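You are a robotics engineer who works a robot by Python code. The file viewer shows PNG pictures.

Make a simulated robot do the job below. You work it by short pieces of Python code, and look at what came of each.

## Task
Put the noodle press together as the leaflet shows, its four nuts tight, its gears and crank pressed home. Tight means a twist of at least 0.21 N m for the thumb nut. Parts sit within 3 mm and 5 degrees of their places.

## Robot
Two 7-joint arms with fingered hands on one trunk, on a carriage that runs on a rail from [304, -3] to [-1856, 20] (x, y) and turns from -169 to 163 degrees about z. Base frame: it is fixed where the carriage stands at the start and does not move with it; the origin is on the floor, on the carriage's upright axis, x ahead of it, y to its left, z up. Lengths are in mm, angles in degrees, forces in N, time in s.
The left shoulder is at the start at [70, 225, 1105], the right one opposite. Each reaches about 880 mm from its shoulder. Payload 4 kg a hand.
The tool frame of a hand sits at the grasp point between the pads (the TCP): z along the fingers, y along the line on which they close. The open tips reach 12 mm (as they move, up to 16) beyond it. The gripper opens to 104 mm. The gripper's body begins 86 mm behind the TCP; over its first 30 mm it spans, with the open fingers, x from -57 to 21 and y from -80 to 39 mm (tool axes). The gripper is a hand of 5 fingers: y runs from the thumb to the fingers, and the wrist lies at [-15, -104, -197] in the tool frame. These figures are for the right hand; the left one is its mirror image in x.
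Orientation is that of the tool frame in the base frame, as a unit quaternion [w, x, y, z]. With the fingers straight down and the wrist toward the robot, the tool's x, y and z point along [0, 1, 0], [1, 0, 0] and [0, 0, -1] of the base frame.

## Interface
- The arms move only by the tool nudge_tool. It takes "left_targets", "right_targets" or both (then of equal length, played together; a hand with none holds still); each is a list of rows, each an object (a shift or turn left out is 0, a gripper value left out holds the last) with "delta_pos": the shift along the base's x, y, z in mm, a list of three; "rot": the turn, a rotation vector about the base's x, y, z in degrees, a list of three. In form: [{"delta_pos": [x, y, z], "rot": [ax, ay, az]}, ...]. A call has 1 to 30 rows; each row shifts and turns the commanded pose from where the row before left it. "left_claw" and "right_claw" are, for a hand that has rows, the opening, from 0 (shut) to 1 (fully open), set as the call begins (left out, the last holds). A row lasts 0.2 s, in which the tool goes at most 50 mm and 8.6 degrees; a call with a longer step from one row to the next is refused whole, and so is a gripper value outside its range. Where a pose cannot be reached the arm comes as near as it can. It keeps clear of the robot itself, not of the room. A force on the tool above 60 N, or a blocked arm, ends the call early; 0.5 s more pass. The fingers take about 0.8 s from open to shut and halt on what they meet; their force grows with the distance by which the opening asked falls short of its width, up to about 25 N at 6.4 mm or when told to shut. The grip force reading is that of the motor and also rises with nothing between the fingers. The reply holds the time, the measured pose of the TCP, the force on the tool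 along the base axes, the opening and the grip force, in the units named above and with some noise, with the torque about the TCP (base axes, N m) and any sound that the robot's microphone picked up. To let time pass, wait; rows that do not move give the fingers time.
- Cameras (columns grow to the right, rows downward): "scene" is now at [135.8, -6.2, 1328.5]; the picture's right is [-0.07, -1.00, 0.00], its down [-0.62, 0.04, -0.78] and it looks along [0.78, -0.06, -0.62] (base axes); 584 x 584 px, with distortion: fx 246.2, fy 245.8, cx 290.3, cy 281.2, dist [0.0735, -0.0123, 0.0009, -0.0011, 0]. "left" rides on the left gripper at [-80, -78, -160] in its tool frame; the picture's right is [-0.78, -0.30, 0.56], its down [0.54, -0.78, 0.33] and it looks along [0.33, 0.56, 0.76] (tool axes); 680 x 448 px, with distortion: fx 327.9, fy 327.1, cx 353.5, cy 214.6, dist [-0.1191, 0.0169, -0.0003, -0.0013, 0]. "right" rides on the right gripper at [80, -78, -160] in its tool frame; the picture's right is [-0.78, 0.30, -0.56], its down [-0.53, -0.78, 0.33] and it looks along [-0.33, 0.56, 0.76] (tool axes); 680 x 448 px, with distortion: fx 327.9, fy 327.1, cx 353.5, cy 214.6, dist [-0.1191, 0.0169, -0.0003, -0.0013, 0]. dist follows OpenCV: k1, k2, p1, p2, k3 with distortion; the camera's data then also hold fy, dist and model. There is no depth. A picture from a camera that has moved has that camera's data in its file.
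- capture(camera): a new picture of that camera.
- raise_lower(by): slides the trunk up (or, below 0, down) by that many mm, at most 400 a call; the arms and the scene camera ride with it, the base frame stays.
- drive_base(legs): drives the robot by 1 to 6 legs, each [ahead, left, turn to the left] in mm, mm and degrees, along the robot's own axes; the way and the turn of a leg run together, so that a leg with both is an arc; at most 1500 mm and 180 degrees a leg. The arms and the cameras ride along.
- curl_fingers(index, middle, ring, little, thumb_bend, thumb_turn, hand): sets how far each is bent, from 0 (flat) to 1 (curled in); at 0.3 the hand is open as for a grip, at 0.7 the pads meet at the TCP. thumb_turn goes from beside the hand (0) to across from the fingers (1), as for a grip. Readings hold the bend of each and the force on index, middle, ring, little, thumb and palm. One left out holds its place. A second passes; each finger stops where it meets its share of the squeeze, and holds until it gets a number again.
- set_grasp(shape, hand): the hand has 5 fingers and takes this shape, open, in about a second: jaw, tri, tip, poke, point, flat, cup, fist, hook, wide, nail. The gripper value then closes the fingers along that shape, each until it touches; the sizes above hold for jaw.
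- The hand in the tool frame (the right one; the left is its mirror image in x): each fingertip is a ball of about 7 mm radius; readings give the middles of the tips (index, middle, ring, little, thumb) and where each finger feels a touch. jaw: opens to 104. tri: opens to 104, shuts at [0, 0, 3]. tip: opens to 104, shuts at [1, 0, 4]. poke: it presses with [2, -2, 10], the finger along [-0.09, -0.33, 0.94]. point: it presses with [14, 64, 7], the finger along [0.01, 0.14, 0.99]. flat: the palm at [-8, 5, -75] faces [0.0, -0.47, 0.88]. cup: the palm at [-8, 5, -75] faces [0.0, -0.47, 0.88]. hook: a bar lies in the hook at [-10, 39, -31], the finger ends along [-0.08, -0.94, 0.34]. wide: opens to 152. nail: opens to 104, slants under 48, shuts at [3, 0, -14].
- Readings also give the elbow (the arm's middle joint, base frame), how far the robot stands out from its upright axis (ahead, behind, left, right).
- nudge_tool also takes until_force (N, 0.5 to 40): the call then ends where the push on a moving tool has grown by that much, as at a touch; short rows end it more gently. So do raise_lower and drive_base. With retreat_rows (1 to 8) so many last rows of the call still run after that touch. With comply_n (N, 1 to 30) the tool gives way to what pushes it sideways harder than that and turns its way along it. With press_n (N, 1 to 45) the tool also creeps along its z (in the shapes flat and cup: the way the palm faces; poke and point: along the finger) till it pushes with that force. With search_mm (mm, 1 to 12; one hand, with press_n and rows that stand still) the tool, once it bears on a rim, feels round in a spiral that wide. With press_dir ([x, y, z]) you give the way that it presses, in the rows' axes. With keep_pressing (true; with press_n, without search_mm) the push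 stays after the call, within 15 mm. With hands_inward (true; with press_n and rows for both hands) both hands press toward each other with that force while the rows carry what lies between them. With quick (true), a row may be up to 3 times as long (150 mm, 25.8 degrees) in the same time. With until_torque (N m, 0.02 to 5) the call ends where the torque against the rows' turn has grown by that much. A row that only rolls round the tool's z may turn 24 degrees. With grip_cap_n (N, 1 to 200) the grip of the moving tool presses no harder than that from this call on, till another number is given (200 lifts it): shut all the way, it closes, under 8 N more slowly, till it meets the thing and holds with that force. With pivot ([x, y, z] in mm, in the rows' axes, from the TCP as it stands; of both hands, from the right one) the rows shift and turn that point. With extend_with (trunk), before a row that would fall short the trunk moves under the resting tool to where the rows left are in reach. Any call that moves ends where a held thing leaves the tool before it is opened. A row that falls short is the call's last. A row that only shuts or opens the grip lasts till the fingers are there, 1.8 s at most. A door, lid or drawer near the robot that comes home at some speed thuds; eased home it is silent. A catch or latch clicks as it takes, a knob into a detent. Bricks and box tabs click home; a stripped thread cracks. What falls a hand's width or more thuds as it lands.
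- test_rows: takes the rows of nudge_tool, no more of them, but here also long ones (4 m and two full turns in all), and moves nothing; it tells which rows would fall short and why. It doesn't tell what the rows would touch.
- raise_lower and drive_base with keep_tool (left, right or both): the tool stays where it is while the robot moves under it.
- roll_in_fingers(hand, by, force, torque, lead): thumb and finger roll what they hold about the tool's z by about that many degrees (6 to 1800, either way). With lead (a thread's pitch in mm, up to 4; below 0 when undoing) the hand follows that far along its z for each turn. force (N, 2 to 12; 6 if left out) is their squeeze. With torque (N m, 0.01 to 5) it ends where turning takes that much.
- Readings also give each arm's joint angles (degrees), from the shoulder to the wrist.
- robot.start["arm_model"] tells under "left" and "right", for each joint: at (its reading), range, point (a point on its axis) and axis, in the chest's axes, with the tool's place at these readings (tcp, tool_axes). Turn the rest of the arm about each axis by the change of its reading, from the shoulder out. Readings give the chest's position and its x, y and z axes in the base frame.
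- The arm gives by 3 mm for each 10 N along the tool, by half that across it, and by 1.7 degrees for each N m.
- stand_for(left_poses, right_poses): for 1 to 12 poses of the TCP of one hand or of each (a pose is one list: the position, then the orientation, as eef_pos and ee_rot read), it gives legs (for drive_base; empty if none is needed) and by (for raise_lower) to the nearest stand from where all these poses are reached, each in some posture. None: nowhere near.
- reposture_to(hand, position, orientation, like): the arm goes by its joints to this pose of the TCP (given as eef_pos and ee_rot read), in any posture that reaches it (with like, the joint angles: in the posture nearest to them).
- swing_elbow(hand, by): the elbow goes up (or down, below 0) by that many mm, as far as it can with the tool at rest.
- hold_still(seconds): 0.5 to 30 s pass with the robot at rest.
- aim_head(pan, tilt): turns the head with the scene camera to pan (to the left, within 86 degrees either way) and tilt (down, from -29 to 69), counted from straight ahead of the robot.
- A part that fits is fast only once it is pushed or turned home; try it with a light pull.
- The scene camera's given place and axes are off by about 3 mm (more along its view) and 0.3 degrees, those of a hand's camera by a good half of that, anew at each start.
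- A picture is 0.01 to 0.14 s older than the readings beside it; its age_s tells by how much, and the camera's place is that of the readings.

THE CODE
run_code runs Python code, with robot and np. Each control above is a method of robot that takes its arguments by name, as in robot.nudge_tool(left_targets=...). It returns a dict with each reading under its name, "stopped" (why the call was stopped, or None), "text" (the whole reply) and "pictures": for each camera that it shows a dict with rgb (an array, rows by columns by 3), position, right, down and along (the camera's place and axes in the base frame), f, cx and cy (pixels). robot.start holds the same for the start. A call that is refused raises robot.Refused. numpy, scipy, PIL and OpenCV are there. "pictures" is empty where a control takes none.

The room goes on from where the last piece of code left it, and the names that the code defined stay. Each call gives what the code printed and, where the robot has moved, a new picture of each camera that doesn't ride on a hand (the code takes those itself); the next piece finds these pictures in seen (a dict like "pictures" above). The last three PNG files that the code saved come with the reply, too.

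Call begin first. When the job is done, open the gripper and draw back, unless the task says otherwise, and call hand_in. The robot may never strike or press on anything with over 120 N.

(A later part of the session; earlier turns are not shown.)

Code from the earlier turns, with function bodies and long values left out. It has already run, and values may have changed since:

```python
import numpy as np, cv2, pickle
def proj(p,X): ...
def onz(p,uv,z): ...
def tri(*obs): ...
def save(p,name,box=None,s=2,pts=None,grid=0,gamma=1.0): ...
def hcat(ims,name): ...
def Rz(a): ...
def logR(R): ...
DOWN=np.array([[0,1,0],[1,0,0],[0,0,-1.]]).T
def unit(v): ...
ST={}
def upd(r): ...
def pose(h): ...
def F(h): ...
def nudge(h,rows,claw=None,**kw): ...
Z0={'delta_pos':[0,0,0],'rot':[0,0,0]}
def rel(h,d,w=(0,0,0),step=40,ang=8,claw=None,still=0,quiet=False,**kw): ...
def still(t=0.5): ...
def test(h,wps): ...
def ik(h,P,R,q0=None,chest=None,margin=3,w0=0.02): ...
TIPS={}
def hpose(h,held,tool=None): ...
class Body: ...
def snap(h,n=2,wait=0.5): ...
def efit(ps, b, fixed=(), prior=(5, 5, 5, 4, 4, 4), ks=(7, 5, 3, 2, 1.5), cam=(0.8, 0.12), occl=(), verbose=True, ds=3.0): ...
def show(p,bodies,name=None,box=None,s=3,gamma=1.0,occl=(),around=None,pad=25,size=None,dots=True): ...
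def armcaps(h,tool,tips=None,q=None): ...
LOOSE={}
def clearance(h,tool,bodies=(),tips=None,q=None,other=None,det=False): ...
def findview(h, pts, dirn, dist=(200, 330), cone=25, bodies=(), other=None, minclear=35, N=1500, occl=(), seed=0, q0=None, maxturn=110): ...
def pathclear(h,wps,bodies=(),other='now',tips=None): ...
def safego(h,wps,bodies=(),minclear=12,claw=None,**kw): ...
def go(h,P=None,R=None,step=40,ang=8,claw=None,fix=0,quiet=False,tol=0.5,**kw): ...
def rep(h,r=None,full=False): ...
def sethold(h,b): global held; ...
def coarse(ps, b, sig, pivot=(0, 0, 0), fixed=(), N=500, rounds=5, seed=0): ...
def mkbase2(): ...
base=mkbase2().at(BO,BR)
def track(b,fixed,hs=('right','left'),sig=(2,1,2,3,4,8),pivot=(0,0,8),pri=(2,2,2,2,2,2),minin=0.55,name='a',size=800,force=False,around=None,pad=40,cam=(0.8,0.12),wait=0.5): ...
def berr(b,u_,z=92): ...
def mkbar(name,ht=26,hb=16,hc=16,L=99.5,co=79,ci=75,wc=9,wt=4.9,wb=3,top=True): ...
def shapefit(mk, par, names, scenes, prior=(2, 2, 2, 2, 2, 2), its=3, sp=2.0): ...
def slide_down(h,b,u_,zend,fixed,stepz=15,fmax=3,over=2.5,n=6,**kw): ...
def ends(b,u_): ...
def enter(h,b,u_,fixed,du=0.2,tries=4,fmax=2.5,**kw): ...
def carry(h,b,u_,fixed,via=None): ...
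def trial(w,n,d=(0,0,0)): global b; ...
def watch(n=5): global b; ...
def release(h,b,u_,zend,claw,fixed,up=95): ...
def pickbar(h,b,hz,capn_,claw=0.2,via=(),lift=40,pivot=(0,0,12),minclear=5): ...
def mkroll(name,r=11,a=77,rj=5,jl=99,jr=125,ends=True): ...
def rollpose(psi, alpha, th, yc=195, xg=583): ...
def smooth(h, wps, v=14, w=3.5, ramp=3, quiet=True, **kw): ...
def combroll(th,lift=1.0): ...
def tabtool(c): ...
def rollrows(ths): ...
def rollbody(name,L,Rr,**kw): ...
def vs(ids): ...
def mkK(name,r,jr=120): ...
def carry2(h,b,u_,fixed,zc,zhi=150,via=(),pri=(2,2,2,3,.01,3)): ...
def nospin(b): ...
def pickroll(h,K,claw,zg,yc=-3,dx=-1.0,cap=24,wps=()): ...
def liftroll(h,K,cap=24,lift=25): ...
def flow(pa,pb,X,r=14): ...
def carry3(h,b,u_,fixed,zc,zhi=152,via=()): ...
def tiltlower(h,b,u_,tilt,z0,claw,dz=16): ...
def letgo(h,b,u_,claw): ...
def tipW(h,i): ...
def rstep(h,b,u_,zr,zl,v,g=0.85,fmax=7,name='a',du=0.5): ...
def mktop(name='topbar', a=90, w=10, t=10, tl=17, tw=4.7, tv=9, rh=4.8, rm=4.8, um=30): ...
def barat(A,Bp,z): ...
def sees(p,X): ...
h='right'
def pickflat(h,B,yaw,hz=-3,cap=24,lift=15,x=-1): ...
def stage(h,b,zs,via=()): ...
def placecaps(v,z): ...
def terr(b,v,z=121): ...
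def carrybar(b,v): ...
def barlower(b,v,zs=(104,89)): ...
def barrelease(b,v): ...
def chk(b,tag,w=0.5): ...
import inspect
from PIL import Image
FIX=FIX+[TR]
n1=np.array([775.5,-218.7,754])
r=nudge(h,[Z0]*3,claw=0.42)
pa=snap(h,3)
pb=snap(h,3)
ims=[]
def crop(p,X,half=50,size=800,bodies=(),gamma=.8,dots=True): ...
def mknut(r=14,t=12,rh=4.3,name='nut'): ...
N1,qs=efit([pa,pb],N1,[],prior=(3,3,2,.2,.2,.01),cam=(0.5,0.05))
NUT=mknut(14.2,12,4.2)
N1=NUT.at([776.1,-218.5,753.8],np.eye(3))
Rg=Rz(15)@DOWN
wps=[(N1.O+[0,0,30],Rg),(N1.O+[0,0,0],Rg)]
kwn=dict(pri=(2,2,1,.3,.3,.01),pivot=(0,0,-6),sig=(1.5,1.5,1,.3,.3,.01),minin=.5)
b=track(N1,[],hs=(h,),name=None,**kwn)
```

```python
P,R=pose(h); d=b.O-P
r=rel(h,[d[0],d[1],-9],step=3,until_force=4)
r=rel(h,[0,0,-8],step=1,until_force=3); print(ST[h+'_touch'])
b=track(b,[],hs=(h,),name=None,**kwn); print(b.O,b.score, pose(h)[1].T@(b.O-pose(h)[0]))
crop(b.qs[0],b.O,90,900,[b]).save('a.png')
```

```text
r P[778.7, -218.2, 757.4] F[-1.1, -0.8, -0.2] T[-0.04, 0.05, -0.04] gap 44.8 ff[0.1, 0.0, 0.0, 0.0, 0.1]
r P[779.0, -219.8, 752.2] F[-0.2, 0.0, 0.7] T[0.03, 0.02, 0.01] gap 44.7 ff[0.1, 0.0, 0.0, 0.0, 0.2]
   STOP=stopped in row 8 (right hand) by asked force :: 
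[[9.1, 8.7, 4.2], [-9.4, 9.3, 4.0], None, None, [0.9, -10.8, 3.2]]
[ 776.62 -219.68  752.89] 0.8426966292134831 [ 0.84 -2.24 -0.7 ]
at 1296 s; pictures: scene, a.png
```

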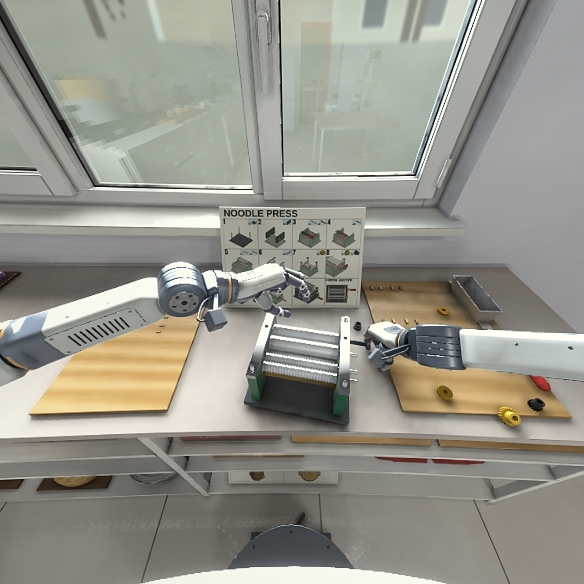

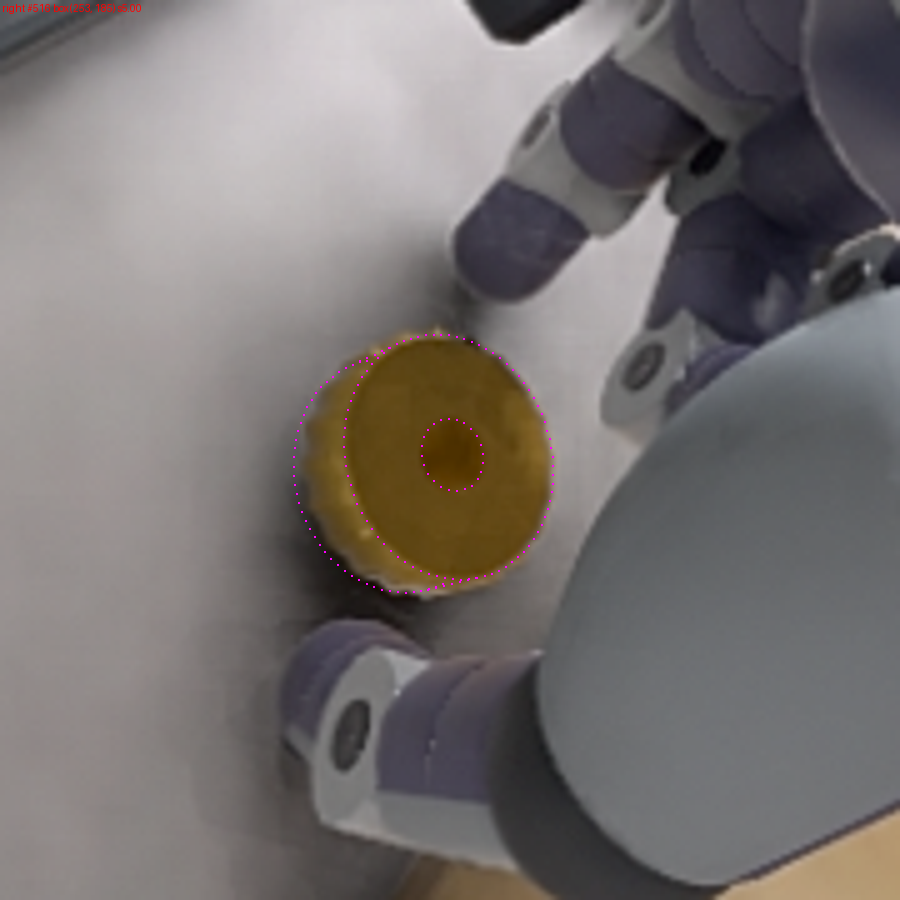

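```python
R=pose(h)[1]; rel(h,R@[0.3,-1.5,-0.5],step=2,quiet=True)
r=nudge(h,[Z0]*5,claw=0,grip_cap_n=7); rep(h,r,full=True); print(ST[h+'_touch'])
b=track(b,[],hs=(h,),name=None,**kwn); hd=sethold(h,b); print(hd[0])
r=rel(h,[0,0,15],step=4,still=2)
kwh=dict(pri=(1.5,1.5,1.5,5,5,.01),pivot=(0,0,-5),sig=(1.5,1.5,1.5,4,4,.01),minin=.5)
NUT=mknut(14.1,11,4.2); b=track(NUT.at(*hpose(h,hd)),[],hs=(h,),name=None,**kwh); print(b.O,logR(b.R),b.score, sethold(h,b)[0])
crop(b.qs[0],b.O,90,900,[b]).save('a.png')
```

```text
r P[777.9, -219.1, 753.2] F[0.5, -0.3, 0.4] T[0.01, 0.01, 0.01] gap 29.8 ff[2.3, 0.0, 0.1, 0.1, 2.3]
   j[86.7, 60.6, -117.7, 122.6, 31.2, -47.6, 73.6] z[0.005, -0.004, -1.0] y[0.964, 0.265, 0.004] elbow[547.8, -520.6, 1088.4]
   tips[[-0.1, 20.2, 2.9], [-9.0, -4.3, -54.9], [-24.6, -6.3, -62.2], [-35.4, -6.3, -68.2], [0.1, -21.0, 2.4]]
[[1.6, 15.3, 2.6], None, None, None, [1.2, -14.6, 2.6]]
[-0.11  0.17  0.54]
r P[776.4, -217.9, 767.1] F[0.1, -0.1, 0.2] T[-0.01, 0.03, -0.02] gap 29.6 ff[2.2, 0.0, 0.1, 0.0, 2.2]
[ 777.97 -218.38  767.46] [0.7  1.11 0.  ] 0.7391304347826086 [-0.76  1.32 -0.45]
at 1301 s; pictures: scene, a.png
```

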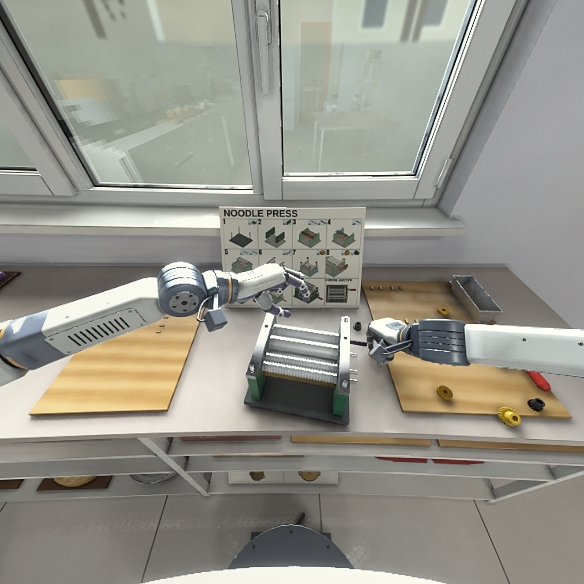

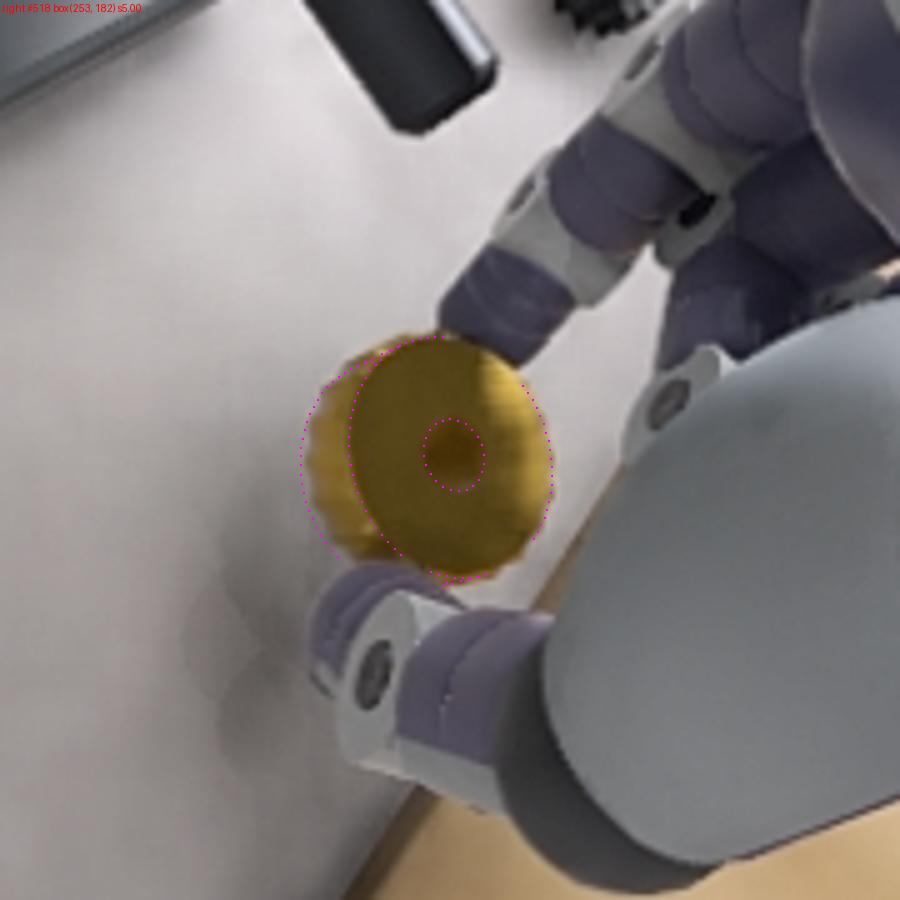

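```python
r=nudge(h,[Z0]*4,claw=0,grip_cap_n=10); rep(h,r,full=True); print(ST[h+'_touch']); print(r['text'][:900])
b=track(b,[],hs=(h,),name=None,**kwh); print(b.O,logR(b.R),b.score, sethold(h,b)[0])
for u_,v_ in ((78,-89.8),(-78,-89.8),(78,89.8),(-78,89.8)):
    for yw in (60,30,0):
        T=(base.W([u_,v_,125]),Rz(yw)@DOWN); q,e=ik('right',*T,ST['right_joint angles']); print(u_,v_,yw,np.round(q),round(e,2), clearance('right',T,FIX,q=q,det=True))
```

```text
r P[776.4, -217.9, 766.9] F[-0.2, 0.4, -0.6] T[-0.01, 0.02, -0.02] gap 29.5 ff[3.3, 0.0, 0.0, 0.0, 3.3]
   j[88.5, 61.2, -117.1, 123.9, 33.8, -48.7, 72.1] z[0.005, -0.004, -1.0] y[0.964, 0.265, 0.004] elbow[542.7, -519.9, 1095.3]
   tips[[1.0, 20.2, 4.0], [-8.7, -3.4, -55.1], [-25.0, -6.2, -63.2], [-36.9, -6.5, -67.4], [0.1, -21.4, 1.6]]
[[1.0, 15.3, 2.4], None, None, None, [0.9, -15.2, 2.1]]
t: 1301.7
left_eef_pos: [792.4, -14.8, 933.2]
left_ee_rot: [0.302, 0.917, 0.257, -0.034]
left_wrist_force: [-0.6, 0.3, 0.0]
left_mean force: [0.52, 0.0, -0.05]
left_torque: [-0.02, 0.05, -0.01]
left_finger_gap: 36.5
left_grasp_force: 0.2
left_shape: tri
left_bend: [0.56, 0.56, 0.95, 0.96, 0.56, 1.0]
left_finger forces: [0.1, 0.0, 0.1, 0.1, 0.0, 0.0]
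left_fingertips: [[-9.4, 24.8, 4.0], [8.8, 25.1, 4.8], [25.4, -7.5, -55.0], [36.9, -7.5, -61.7], [0.0, -26.1, 3.0]]
left_joint angles: [62.9, 48.2, -71.1, 117.8, 75.5, -25.6, 11.1]
left_elbow: [587.4, 458.6, 1003.0]
right_eef_pos: [776.4, -217.9, 766.9]
right_ee_rot: [0.003, 0.606, 0.795, 0.0]
right_wrist_force: [-0.2, 0.4, -0.6]
right_mean force: [0.13, 0.22, -0.67]
right_torque: [-0.01, 0.02, -0.02]
right_finger_gap: 29.5
right_grasp_force: 4.5
right_shape: tip
right_bend: [0.6, 0.98, 1.0, 1.0, 0.59, 1.0]
right_finger forces: [3.3, 0.0, 0.0
[ 777.88 -218.24  767.02] [0.62 1.52 0.  ] 0.7681159420289855 [-0.69  1.24 -0.11]
78 -89.8 60 [ 92.  54. -97. 113.  90. -48.  -2.] 0.04 {'base': 7.8, 'plate': 21.6, 'scraper': 53.6, 'roller2': 38.3, 'topbarR': 10.4}
78 -89.8 30 [ 102.   51. -110.  122.   62.  -51.   52.] 0.01 {'base': 7.8, 'plate': 20.7, 'scraper': 50.7, 'roller': 52.7, 'roller2': 38.2, 'topbarR': 8.6}
78 -89.8 0 [ 100.   44. -107.  124.   53.  -74.   89.] 0.01 {'base': 7.8, 'plate': 21.5, 'scraper': 49.9, 'roller': 46.2, 'roller2': 32.5, 'topbarR': 9.6}
-78 -89.8 60 [ 101.   59. -108.  141.   72.  -47.   28.] 7.01 {'base': 7.8, 'plate': 21.8, 'comb': 51.3, 'cutter': 37.7, 'cutter2': 49.2, 'topbarR': 10.4}
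-78 -89.8 30 [ 93.  50. -97. 141.  62. -69.  65.] 31.14 {'base': 7.8, 'plate': 20.6, 'comb': 48.6, 'cutter': 34.7, 'cutter2': 43.8, 'topbarR': 8.4}
-78 -89.8 0 [ 93.  34. -97. 141.  60. -98. 107.] 30.74 {'base': 7.8, 'plate': 20.3, 'comb': 47.9, 'cutter': 34.0, 'cutter2': 41.6, 'topbarR': 7.9}
78 89.8 60 [ 92.  24. -96.  97.  81. -48.  17.] 0.03 {'base': 7.8, 'plate': 21.8, 'scraper': 53.7, 'roller': 54.0, 'roller2': 33.5, 'topbar': 10.5}
78 89.8 30 [  97.   20. -103.  104.   61.  -58.   65.] 0.01 {'base': 7.8, 'plate': 20.8, 'scraper': 50.8, 'roller': 47.6, 'roller2': 30.4, 'topbar': 8.8}
78 89.8 0 [  96.   13. -101.  102.   56.  -80.   95.] 0.01 {'base': 7.8, 'plate': 21.5, 'scraper': 50.1, 'roller': 44.8, 'roller2': 29.9, 'topbar': 9.8}
-78 89.8 60 [ 100.   21. -105.  124.   61.  -50.   56.] 0.01 {'base': 7.8, 'plate': 22.0, 'comb': 51.5, 'cutter': 42.4, 'cutter2': 53.9, 'topbar': 10.0}
-78 89.8 30 [  97.   14. -101.  127.   52.  -76.   91.] 0.01 {'base': 7.8, 'plate': 20.8, 'comb': 48.6, 'cutter': 38.6, 'cutter2': 48.0, 'topbar': 8.1}
-78 89.8 0 [ 95.   4. -99. 122.  58. -98. 118.] 0.02 {'base': 7.8, 'plate': 20.5, 'comb': 47.7, 'cutter': 35.5, 'cutter2': 42.5, 'topbar': 7.7}
at 1302 s; pictures: scene
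```

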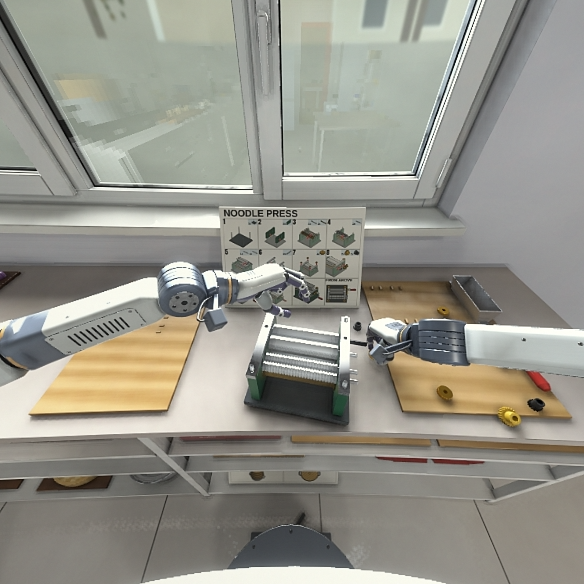

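```python
r=nudge(h,[Z0]*4,claw=0,grip_cap_n=16); rep(h,r)
def nutcaps(u_,v_,yaws=(60,30,0),zs=(135,112)):
    o=[]
    for yw in yaws:
        for z in zs:
            T=(base.W([u_,v_,z]),Rz(yw)@DOWN); q,e=ik('right',*T,[100,45,-105,120,62,-55,50]); o+=armcaps('right',T,q=q)
    return o
oth=nutcaps(78,-89.8)
pts=base.W([[78+a,-89.8+c,z] for a in (-20,20) for c in (-20,20) for z in (95,140)])
cand=[]
for dn in ([0.1,0.9,0.3],[-0.3,0.85,0.3],[0.3,0.85,0.4]):
    cand.append(findview('left',pts,unit(np.array(dn)),(170,280),14,FIX,oth,35,N=1200))
```

```text
r P[776.5, -217.9, 767.0] F[0.4, -0.1, -1.1] T[-0.01, 0.01, -0.03] gap 25.6 ff[5.7, 0.0, 0.0, 0.0, 6.0]
no view 0 0
no view 0 0
no view 0 0
at 1303 s; pictures: scene
```

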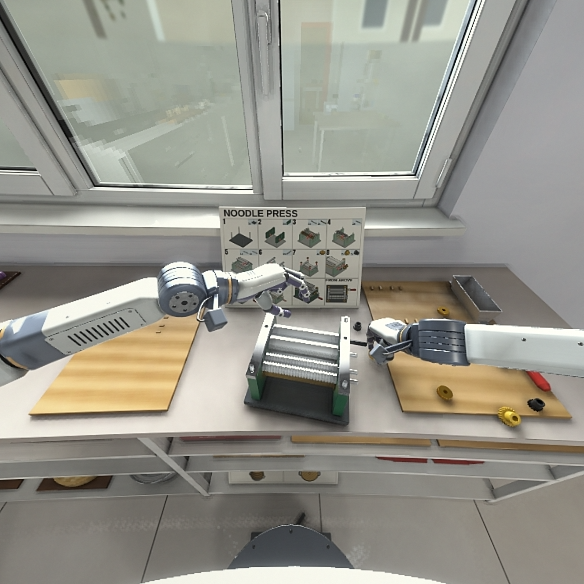

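```python
rep(h,full=True); print(ST[h+'_touch'])
b=track(b,[],hs=(h,),name=None,force=True,**kwh); print(b.O,logR(b.R),b.score, sethold(h,b)[0])
crop(b.qs[0],b.O,90,900,[b]).save('a.png')
cand=[]
for dn in ([0.1,0.9,0.3],[-0.3,0.85,0.3],[0.3,0.85,0.4],[0,0.85,0.5]):
    cand.append(findview('left',pts,unit(np.array(dn)),(190,300),16,FIX,oth,35,N=1200,maxturn=150))
```

```text
r P[776.5, -217.9, 767.0] F[0.4, -0.1, -1.1] T[-0.01, 0.01, -0.03] gap 25.6 ff[5.7, 0.0, 0.0, 0.0, 6.0]
   j[88.5, 61.2, -117.1, 123.9, 33.8, -48.7, 72.1] z[0.005, -0.004, -1.0] y[0.964, 0.265, 0.004] elbow[542.7, -519.9, 1095.3]
   tips[[-0.4, 19.0, 3.7], [-8.8, -1.9, -58.3], [-24.6, -4.9, -65.7], [-37.3, -6.0, -69.9], [-0.7, -20.0, 3.1]]
[[1.7, 15.5, 4.1], None, None, None, [0.6, -14.8, 2.6]]
coarse [-0.4  0.6  0.9 -7.6 -9.4  0. ]
inliers 0.75, after search 0.69
[ 777.86 -218.17  766.88] [0.26 1.55 0.01] 0.75 [-0.62  1.24  0.03]
no view 0 0
no view 0 0
no view 0 0
no view 0 0
at 1304 s; pictures: scene, a.png
```

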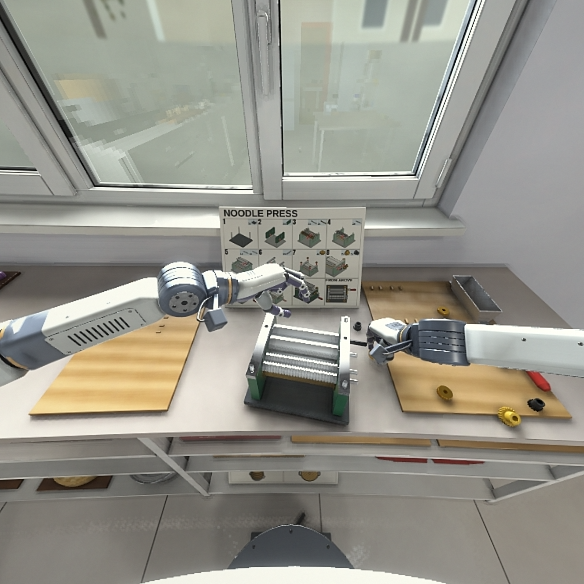

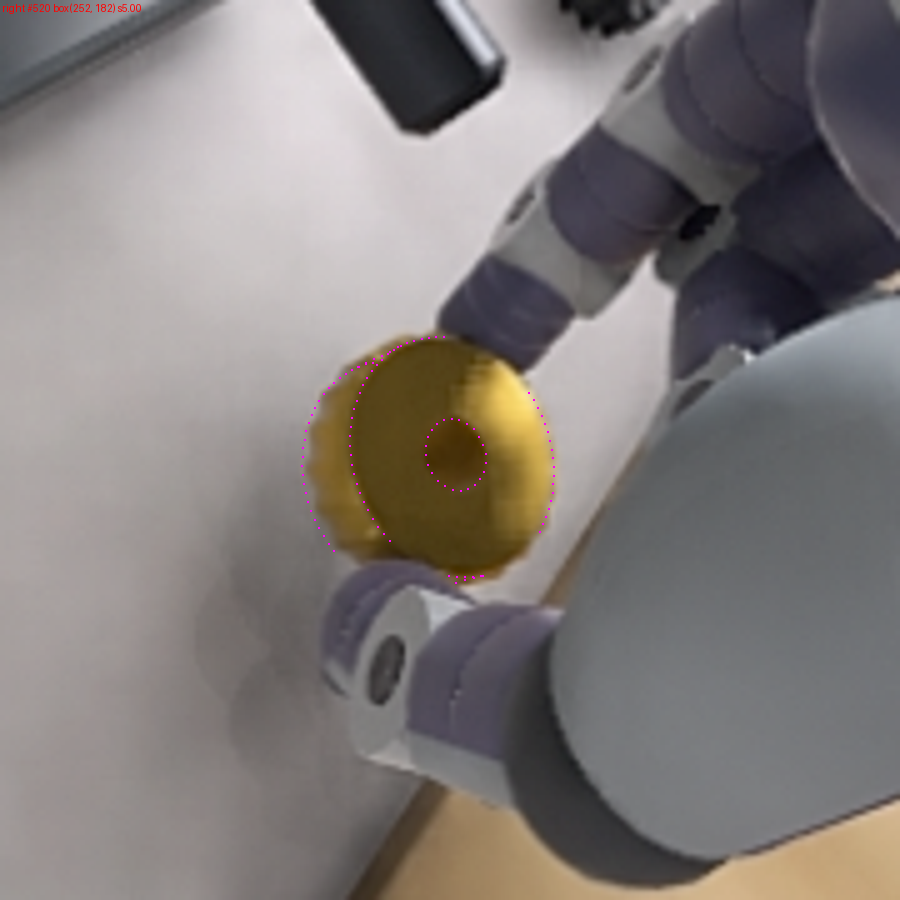

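```python
HN=[[0,0,-11]]
def nerr(b,u_,v_): 
    e=base.L(b.W(HN))[0]-[u_,v_,121]; z=base.R.T@b.R[:,2]; print('nut bottom - stud top',np.round(e,1),'tilt',np.round(np.degrees(z[:2]),1),'inl %.2f'%getattr(b,'score',0),'in tool',np.round(sethold(h,b)[0],1),'F',np.round(F(h),1)); return e
def ntrack(b,hs=('right','left'),name='a',half=55,**kw):
    k=dict(kwh); k.update(kw); b=track(b,FIX,hs=hs,name=None,**k)
    if name: hcat([crop(q,b.O-[0,0,12],half*200/np.linalg.norm(np.array(q['position'])-b.O),800,[b]+FIX) for q in b.qs],name)
    return b
su,sv=78,-89.8; hd=sethold(h,b); P,R=pose(h); Rp=Rz(45)@DOWN
Pt=base.W([su,sv,121+11+10])-Rp@hd[0]
wps=[(P+[0,-5,140],Rz(30)@DOWN),(Pt+[0,0,8],Rp),(Pt,Rp)]
print(pathclear(h,wps,FIX),test(h,wps)[:30])
r=smooth(h,wps,v=16,w=3); rep(h,r)
b=ntrack(b.at(*hpose(h,hd))); e=nerr(b,su,sv)
```

```text
path {'room': 40.7, 'rightparts': 26.7, 'base': 14.4, 'plate': 37.8, 'roller2': 35.5, 'topbarR': 25.6, 'other': 50.2} ikerr 0.0 q [ 106.   53. -111.  118.   79.  -44.   26.]
(14.4, 0.0045262644558795705) every row is in reach
right fi
r P[776.2, -222.5, 896.1] F[1.1, 0.6, 0.3] T[-0.01, 0.0, 0.03] gap 9.5 ff[0.0, 0.1, 0.0, 0.0, 0.0]
   STOP=stopped in row 12 (right hand): the held thing left the tool; the commanded pose is now the measured one :: 
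r P[776.2, -222.5, 896.1] F[1.1, 0.6, 0.3] T[-0.01, 0.0, 0.03] gap 9.5 ff[0.0, 0.1, 0.0, 0.0, 0.0]
   STOP=stopped in row 12 (right hand): the held thing left the tool; the commanded pose is now the measured one :: 
coarse [ 2.3 -4.1  1.3 -9.2  2.4  0. ]
inliers 0.17, after search 0.18
nut bottom - stud top [ -3.9 -95.8   8. ] tilt [0.2 9.8] inl 0.18 in tool [-5.2  3.  -2. ] F [-0.5  0.  -0.7]
at 1308 s; pictures: scene, a.png
```

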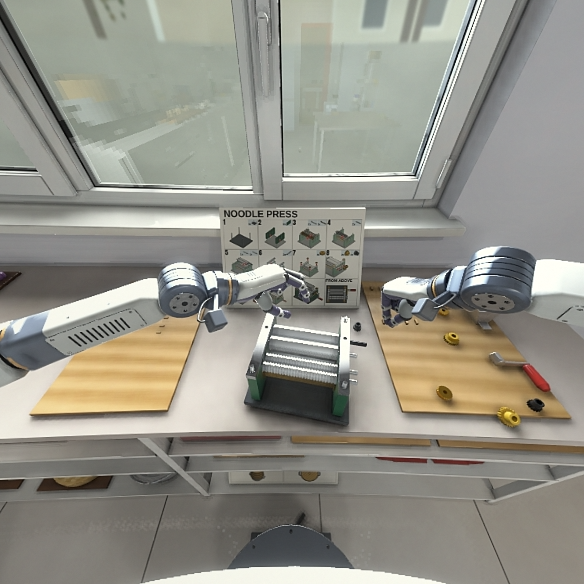

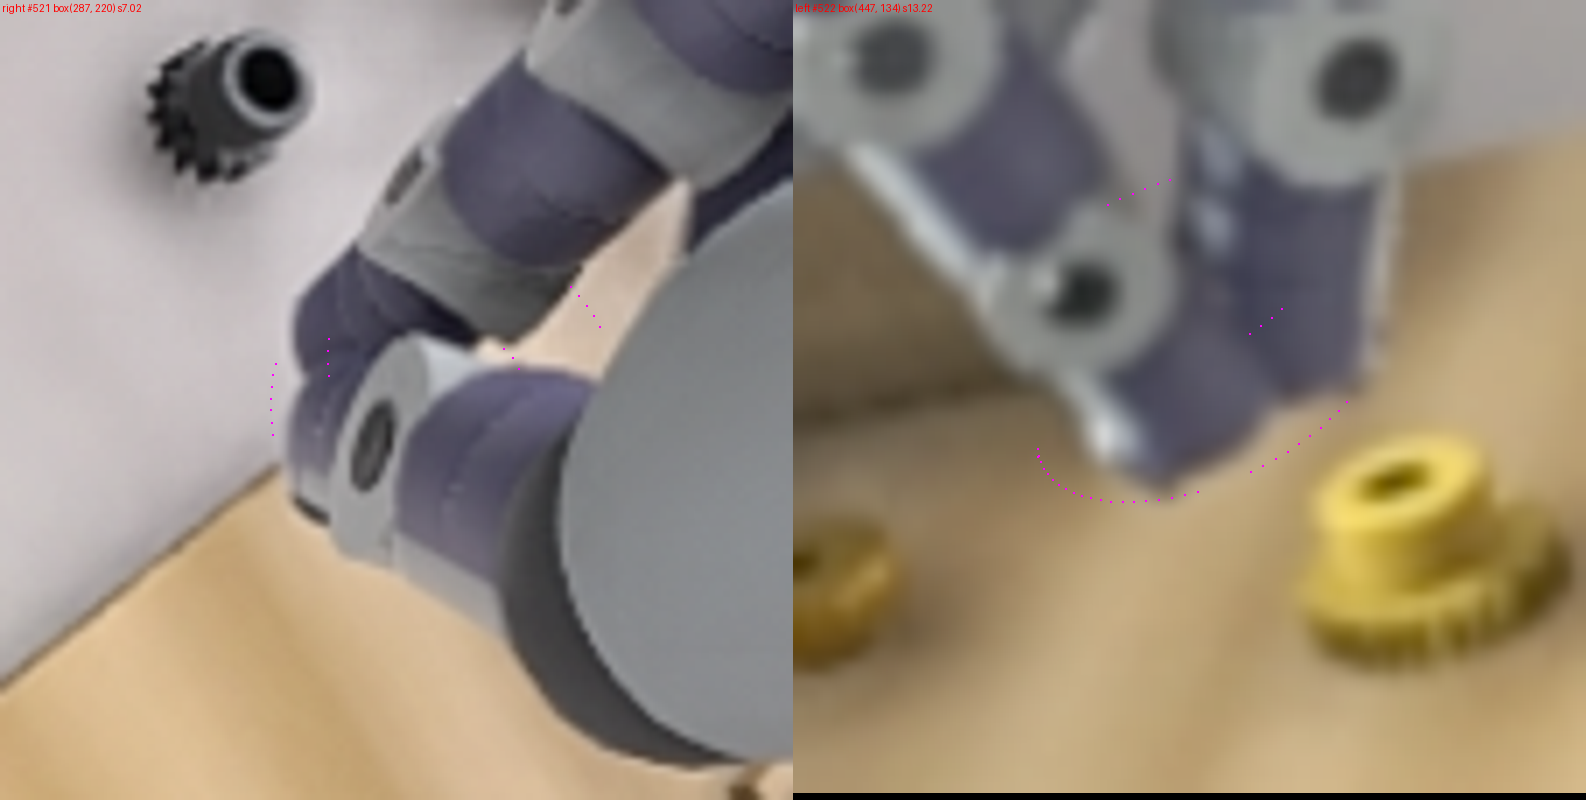

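```python
print([l for l in r['text'].split('\n') if 'sound' in l.lower() or 'hear' in l.lower()], r.get('sound'))
save(b.qs[0],'a',s=2); save(b.qs[1],'b',s=2)
sc=robot.capture(camera='scene')['pictures']['scene']; Image.fromarray(sc['rgb'][250:584,150:584]).resize((1736,1336),Image.BICUBIC).save('c.png')
```

```text
[] None
at 1308 s; pictures: a.png, b.png, c.png
```

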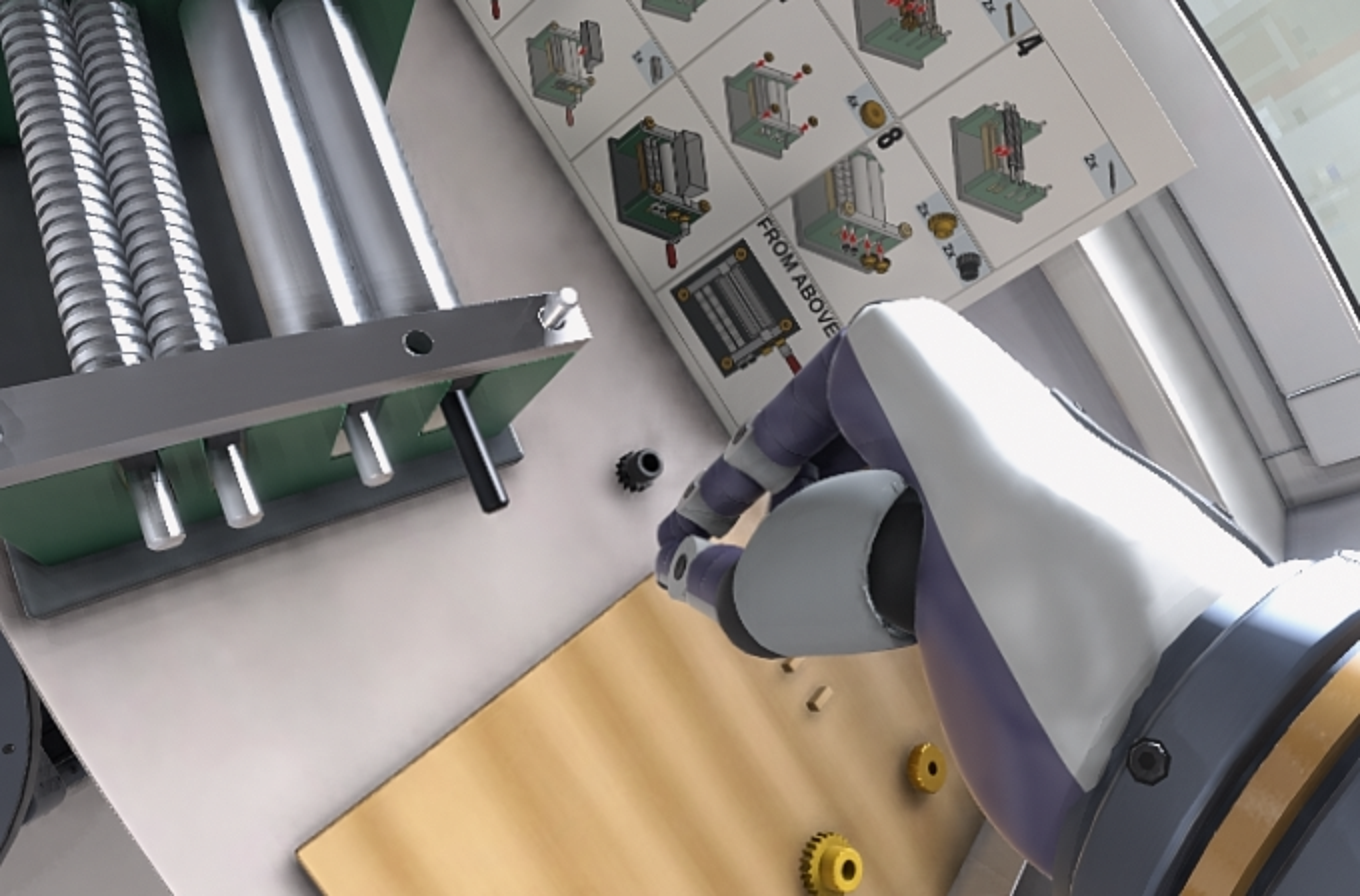

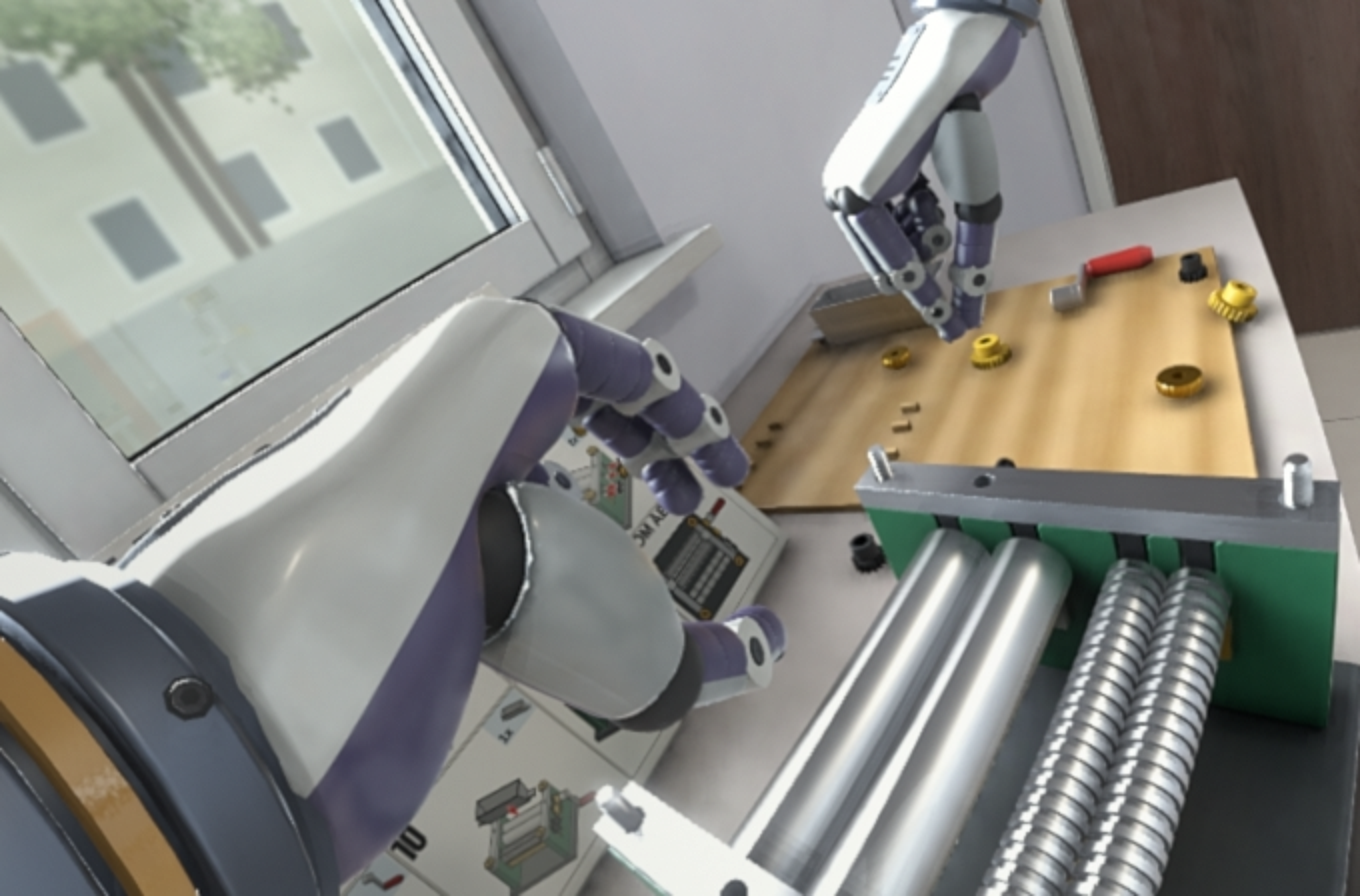

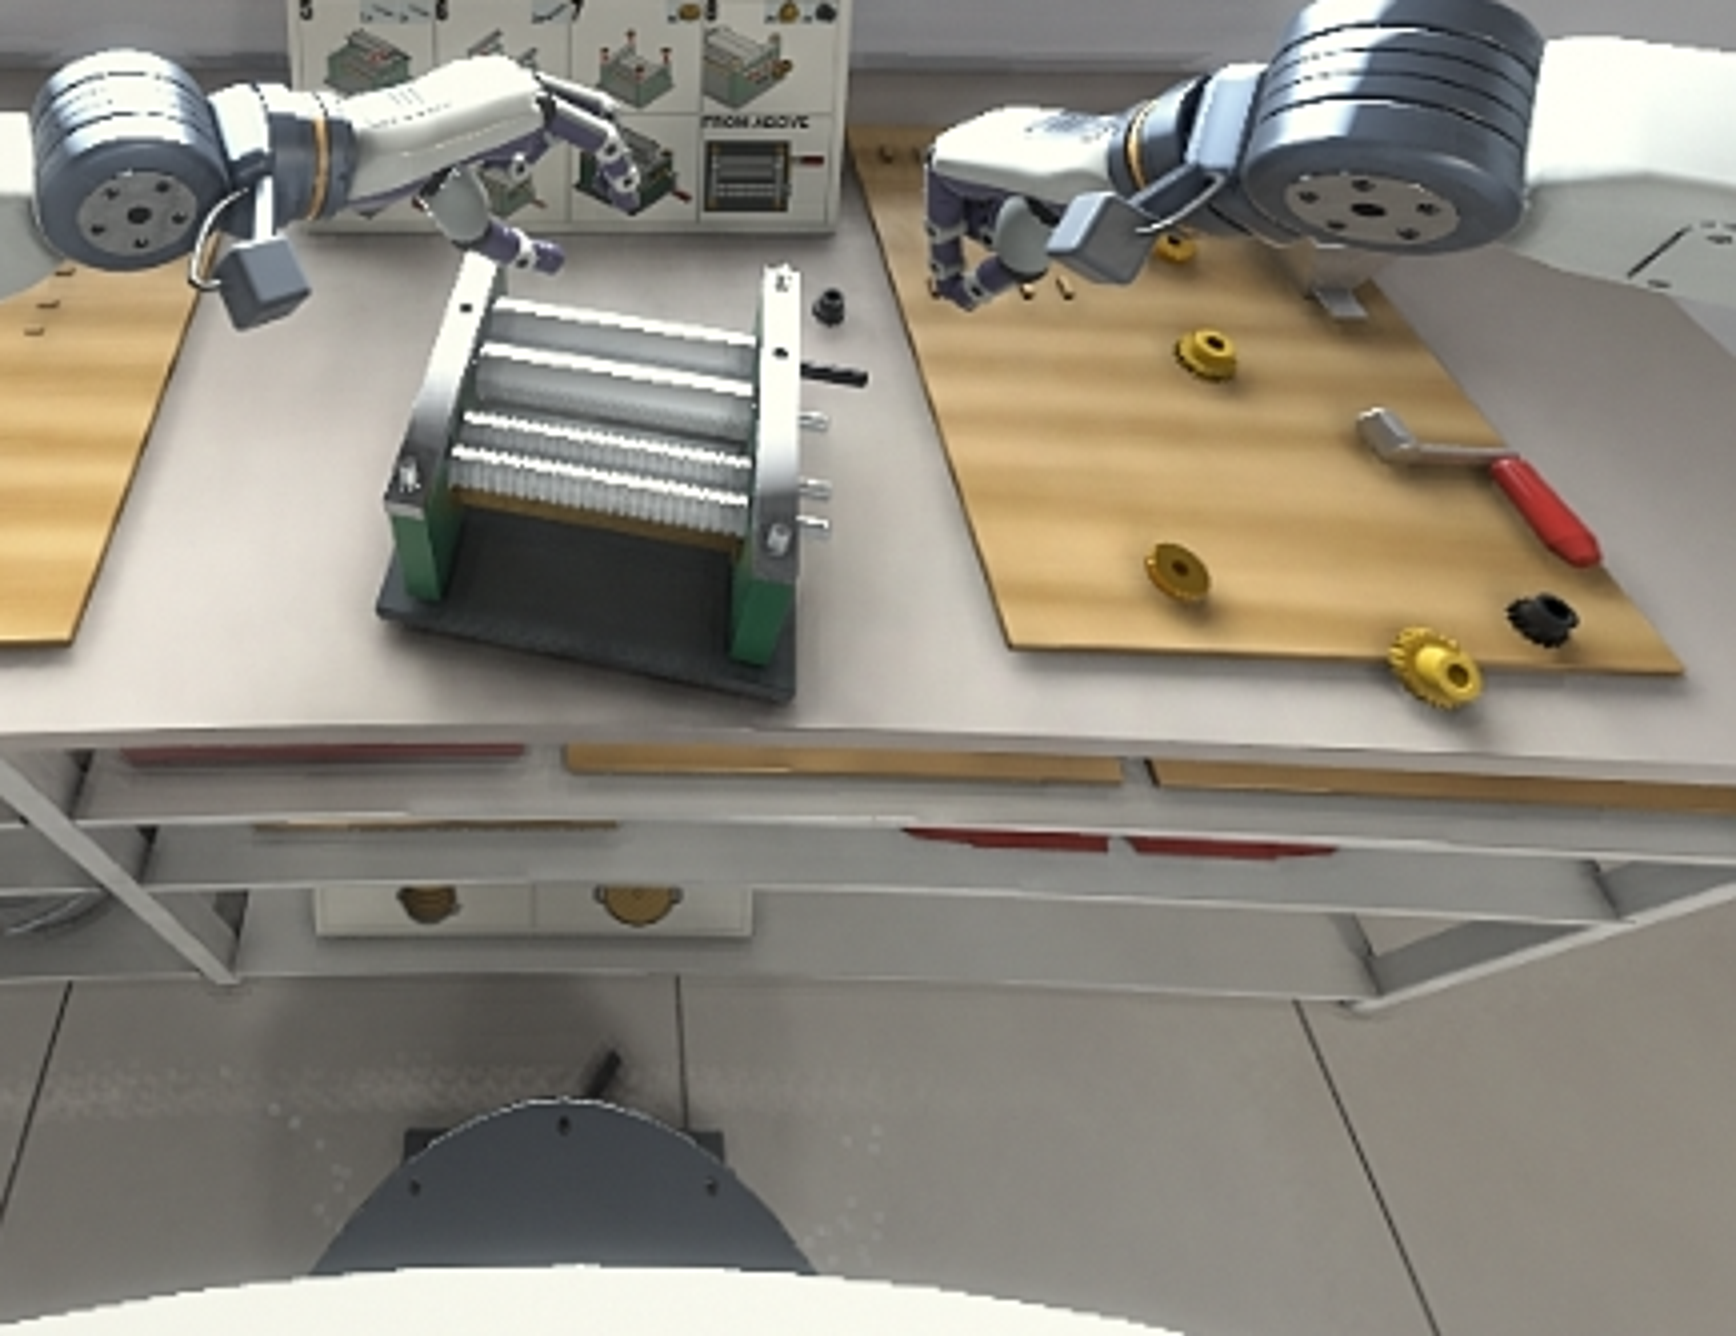

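```python
print([k for k in ST.keys()]); print({k:v for k,v in ST.items() if 'sound' in k.lower() or 'hear' in k.lower() or 'mic' in k.lower()})
print(r['text'][-900:])
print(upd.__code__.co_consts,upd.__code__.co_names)
rr=robot.hold_still(seconds=1.0); print(rr['text'][-700:])
```

```text
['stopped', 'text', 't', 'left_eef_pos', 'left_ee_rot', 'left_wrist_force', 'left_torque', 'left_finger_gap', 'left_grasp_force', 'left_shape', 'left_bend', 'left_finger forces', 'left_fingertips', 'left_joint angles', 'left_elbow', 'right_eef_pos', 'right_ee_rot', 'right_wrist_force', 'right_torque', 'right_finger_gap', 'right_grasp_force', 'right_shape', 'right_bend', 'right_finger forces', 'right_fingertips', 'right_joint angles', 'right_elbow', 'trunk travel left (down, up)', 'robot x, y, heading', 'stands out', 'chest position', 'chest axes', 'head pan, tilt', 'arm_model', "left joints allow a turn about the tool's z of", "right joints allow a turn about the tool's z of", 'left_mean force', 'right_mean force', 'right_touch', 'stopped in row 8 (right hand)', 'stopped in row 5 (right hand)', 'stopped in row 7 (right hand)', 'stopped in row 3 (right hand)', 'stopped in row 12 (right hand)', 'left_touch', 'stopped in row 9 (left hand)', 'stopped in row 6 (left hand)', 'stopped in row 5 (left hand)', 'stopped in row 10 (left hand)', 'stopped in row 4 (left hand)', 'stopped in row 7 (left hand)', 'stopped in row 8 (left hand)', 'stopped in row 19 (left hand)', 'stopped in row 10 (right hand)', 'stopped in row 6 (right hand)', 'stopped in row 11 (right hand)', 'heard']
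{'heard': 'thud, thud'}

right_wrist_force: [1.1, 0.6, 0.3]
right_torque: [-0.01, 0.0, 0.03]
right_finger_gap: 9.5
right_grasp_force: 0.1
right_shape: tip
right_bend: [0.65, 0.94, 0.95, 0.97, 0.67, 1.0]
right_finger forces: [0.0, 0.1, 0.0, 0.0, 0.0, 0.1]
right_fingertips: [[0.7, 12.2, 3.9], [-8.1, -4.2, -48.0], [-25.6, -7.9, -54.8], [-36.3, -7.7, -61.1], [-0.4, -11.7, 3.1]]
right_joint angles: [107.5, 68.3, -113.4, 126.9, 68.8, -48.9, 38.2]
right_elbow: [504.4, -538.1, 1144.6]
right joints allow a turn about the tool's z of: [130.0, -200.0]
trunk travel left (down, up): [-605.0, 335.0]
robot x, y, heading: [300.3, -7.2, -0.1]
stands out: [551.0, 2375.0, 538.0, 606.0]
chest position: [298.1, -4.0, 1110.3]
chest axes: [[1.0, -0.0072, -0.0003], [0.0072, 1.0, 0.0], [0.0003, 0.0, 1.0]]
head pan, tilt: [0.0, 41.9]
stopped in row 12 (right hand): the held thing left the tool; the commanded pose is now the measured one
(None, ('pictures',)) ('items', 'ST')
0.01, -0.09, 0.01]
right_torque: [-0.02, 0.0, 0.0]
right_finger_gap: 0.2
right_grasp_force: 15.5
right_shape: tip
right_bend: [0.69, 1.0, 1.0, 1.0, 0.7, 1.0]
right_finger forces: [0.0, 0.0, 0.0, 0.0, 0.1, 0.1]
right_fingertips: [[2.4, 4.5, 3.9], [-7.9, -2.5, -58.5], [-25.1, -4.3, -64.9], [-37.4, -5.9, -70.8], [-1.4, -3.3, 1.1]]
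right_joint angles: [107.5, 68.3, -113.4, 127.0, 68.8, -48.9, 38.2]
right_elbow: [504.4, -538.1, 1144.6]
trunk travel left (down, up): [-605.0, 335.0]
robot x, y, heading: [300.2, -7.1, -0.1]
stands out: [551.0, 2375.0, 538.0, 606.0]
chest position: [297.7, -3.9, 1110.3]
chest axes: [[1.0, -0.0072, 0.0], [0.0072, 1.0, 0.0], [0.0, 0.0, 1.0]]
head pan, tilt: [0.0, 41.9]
at 1309 s; pictures: scene
```

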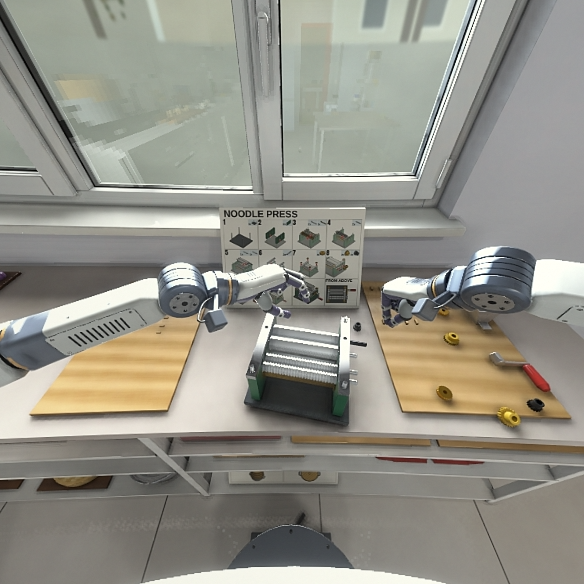

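```python
ims=[]; LK=[]
for pan,tilt in ((-50,62),(0,69),(50,62)):
    rr=robot.aim_head(pan=pan,tilt=tilt); upd(rr); still(0.5); sc=robot.capture(camera='scene')['pictures']['scene']; LK.append(sc)
for n,sc in zip('abc',LK): Image.fromarray(sc['rgb']).resize((1460,1460),Image.BICUBIC).save(n+'.png')
```

```text
at 1316 s; pictures: scene, a.png, b.png, c.png
```

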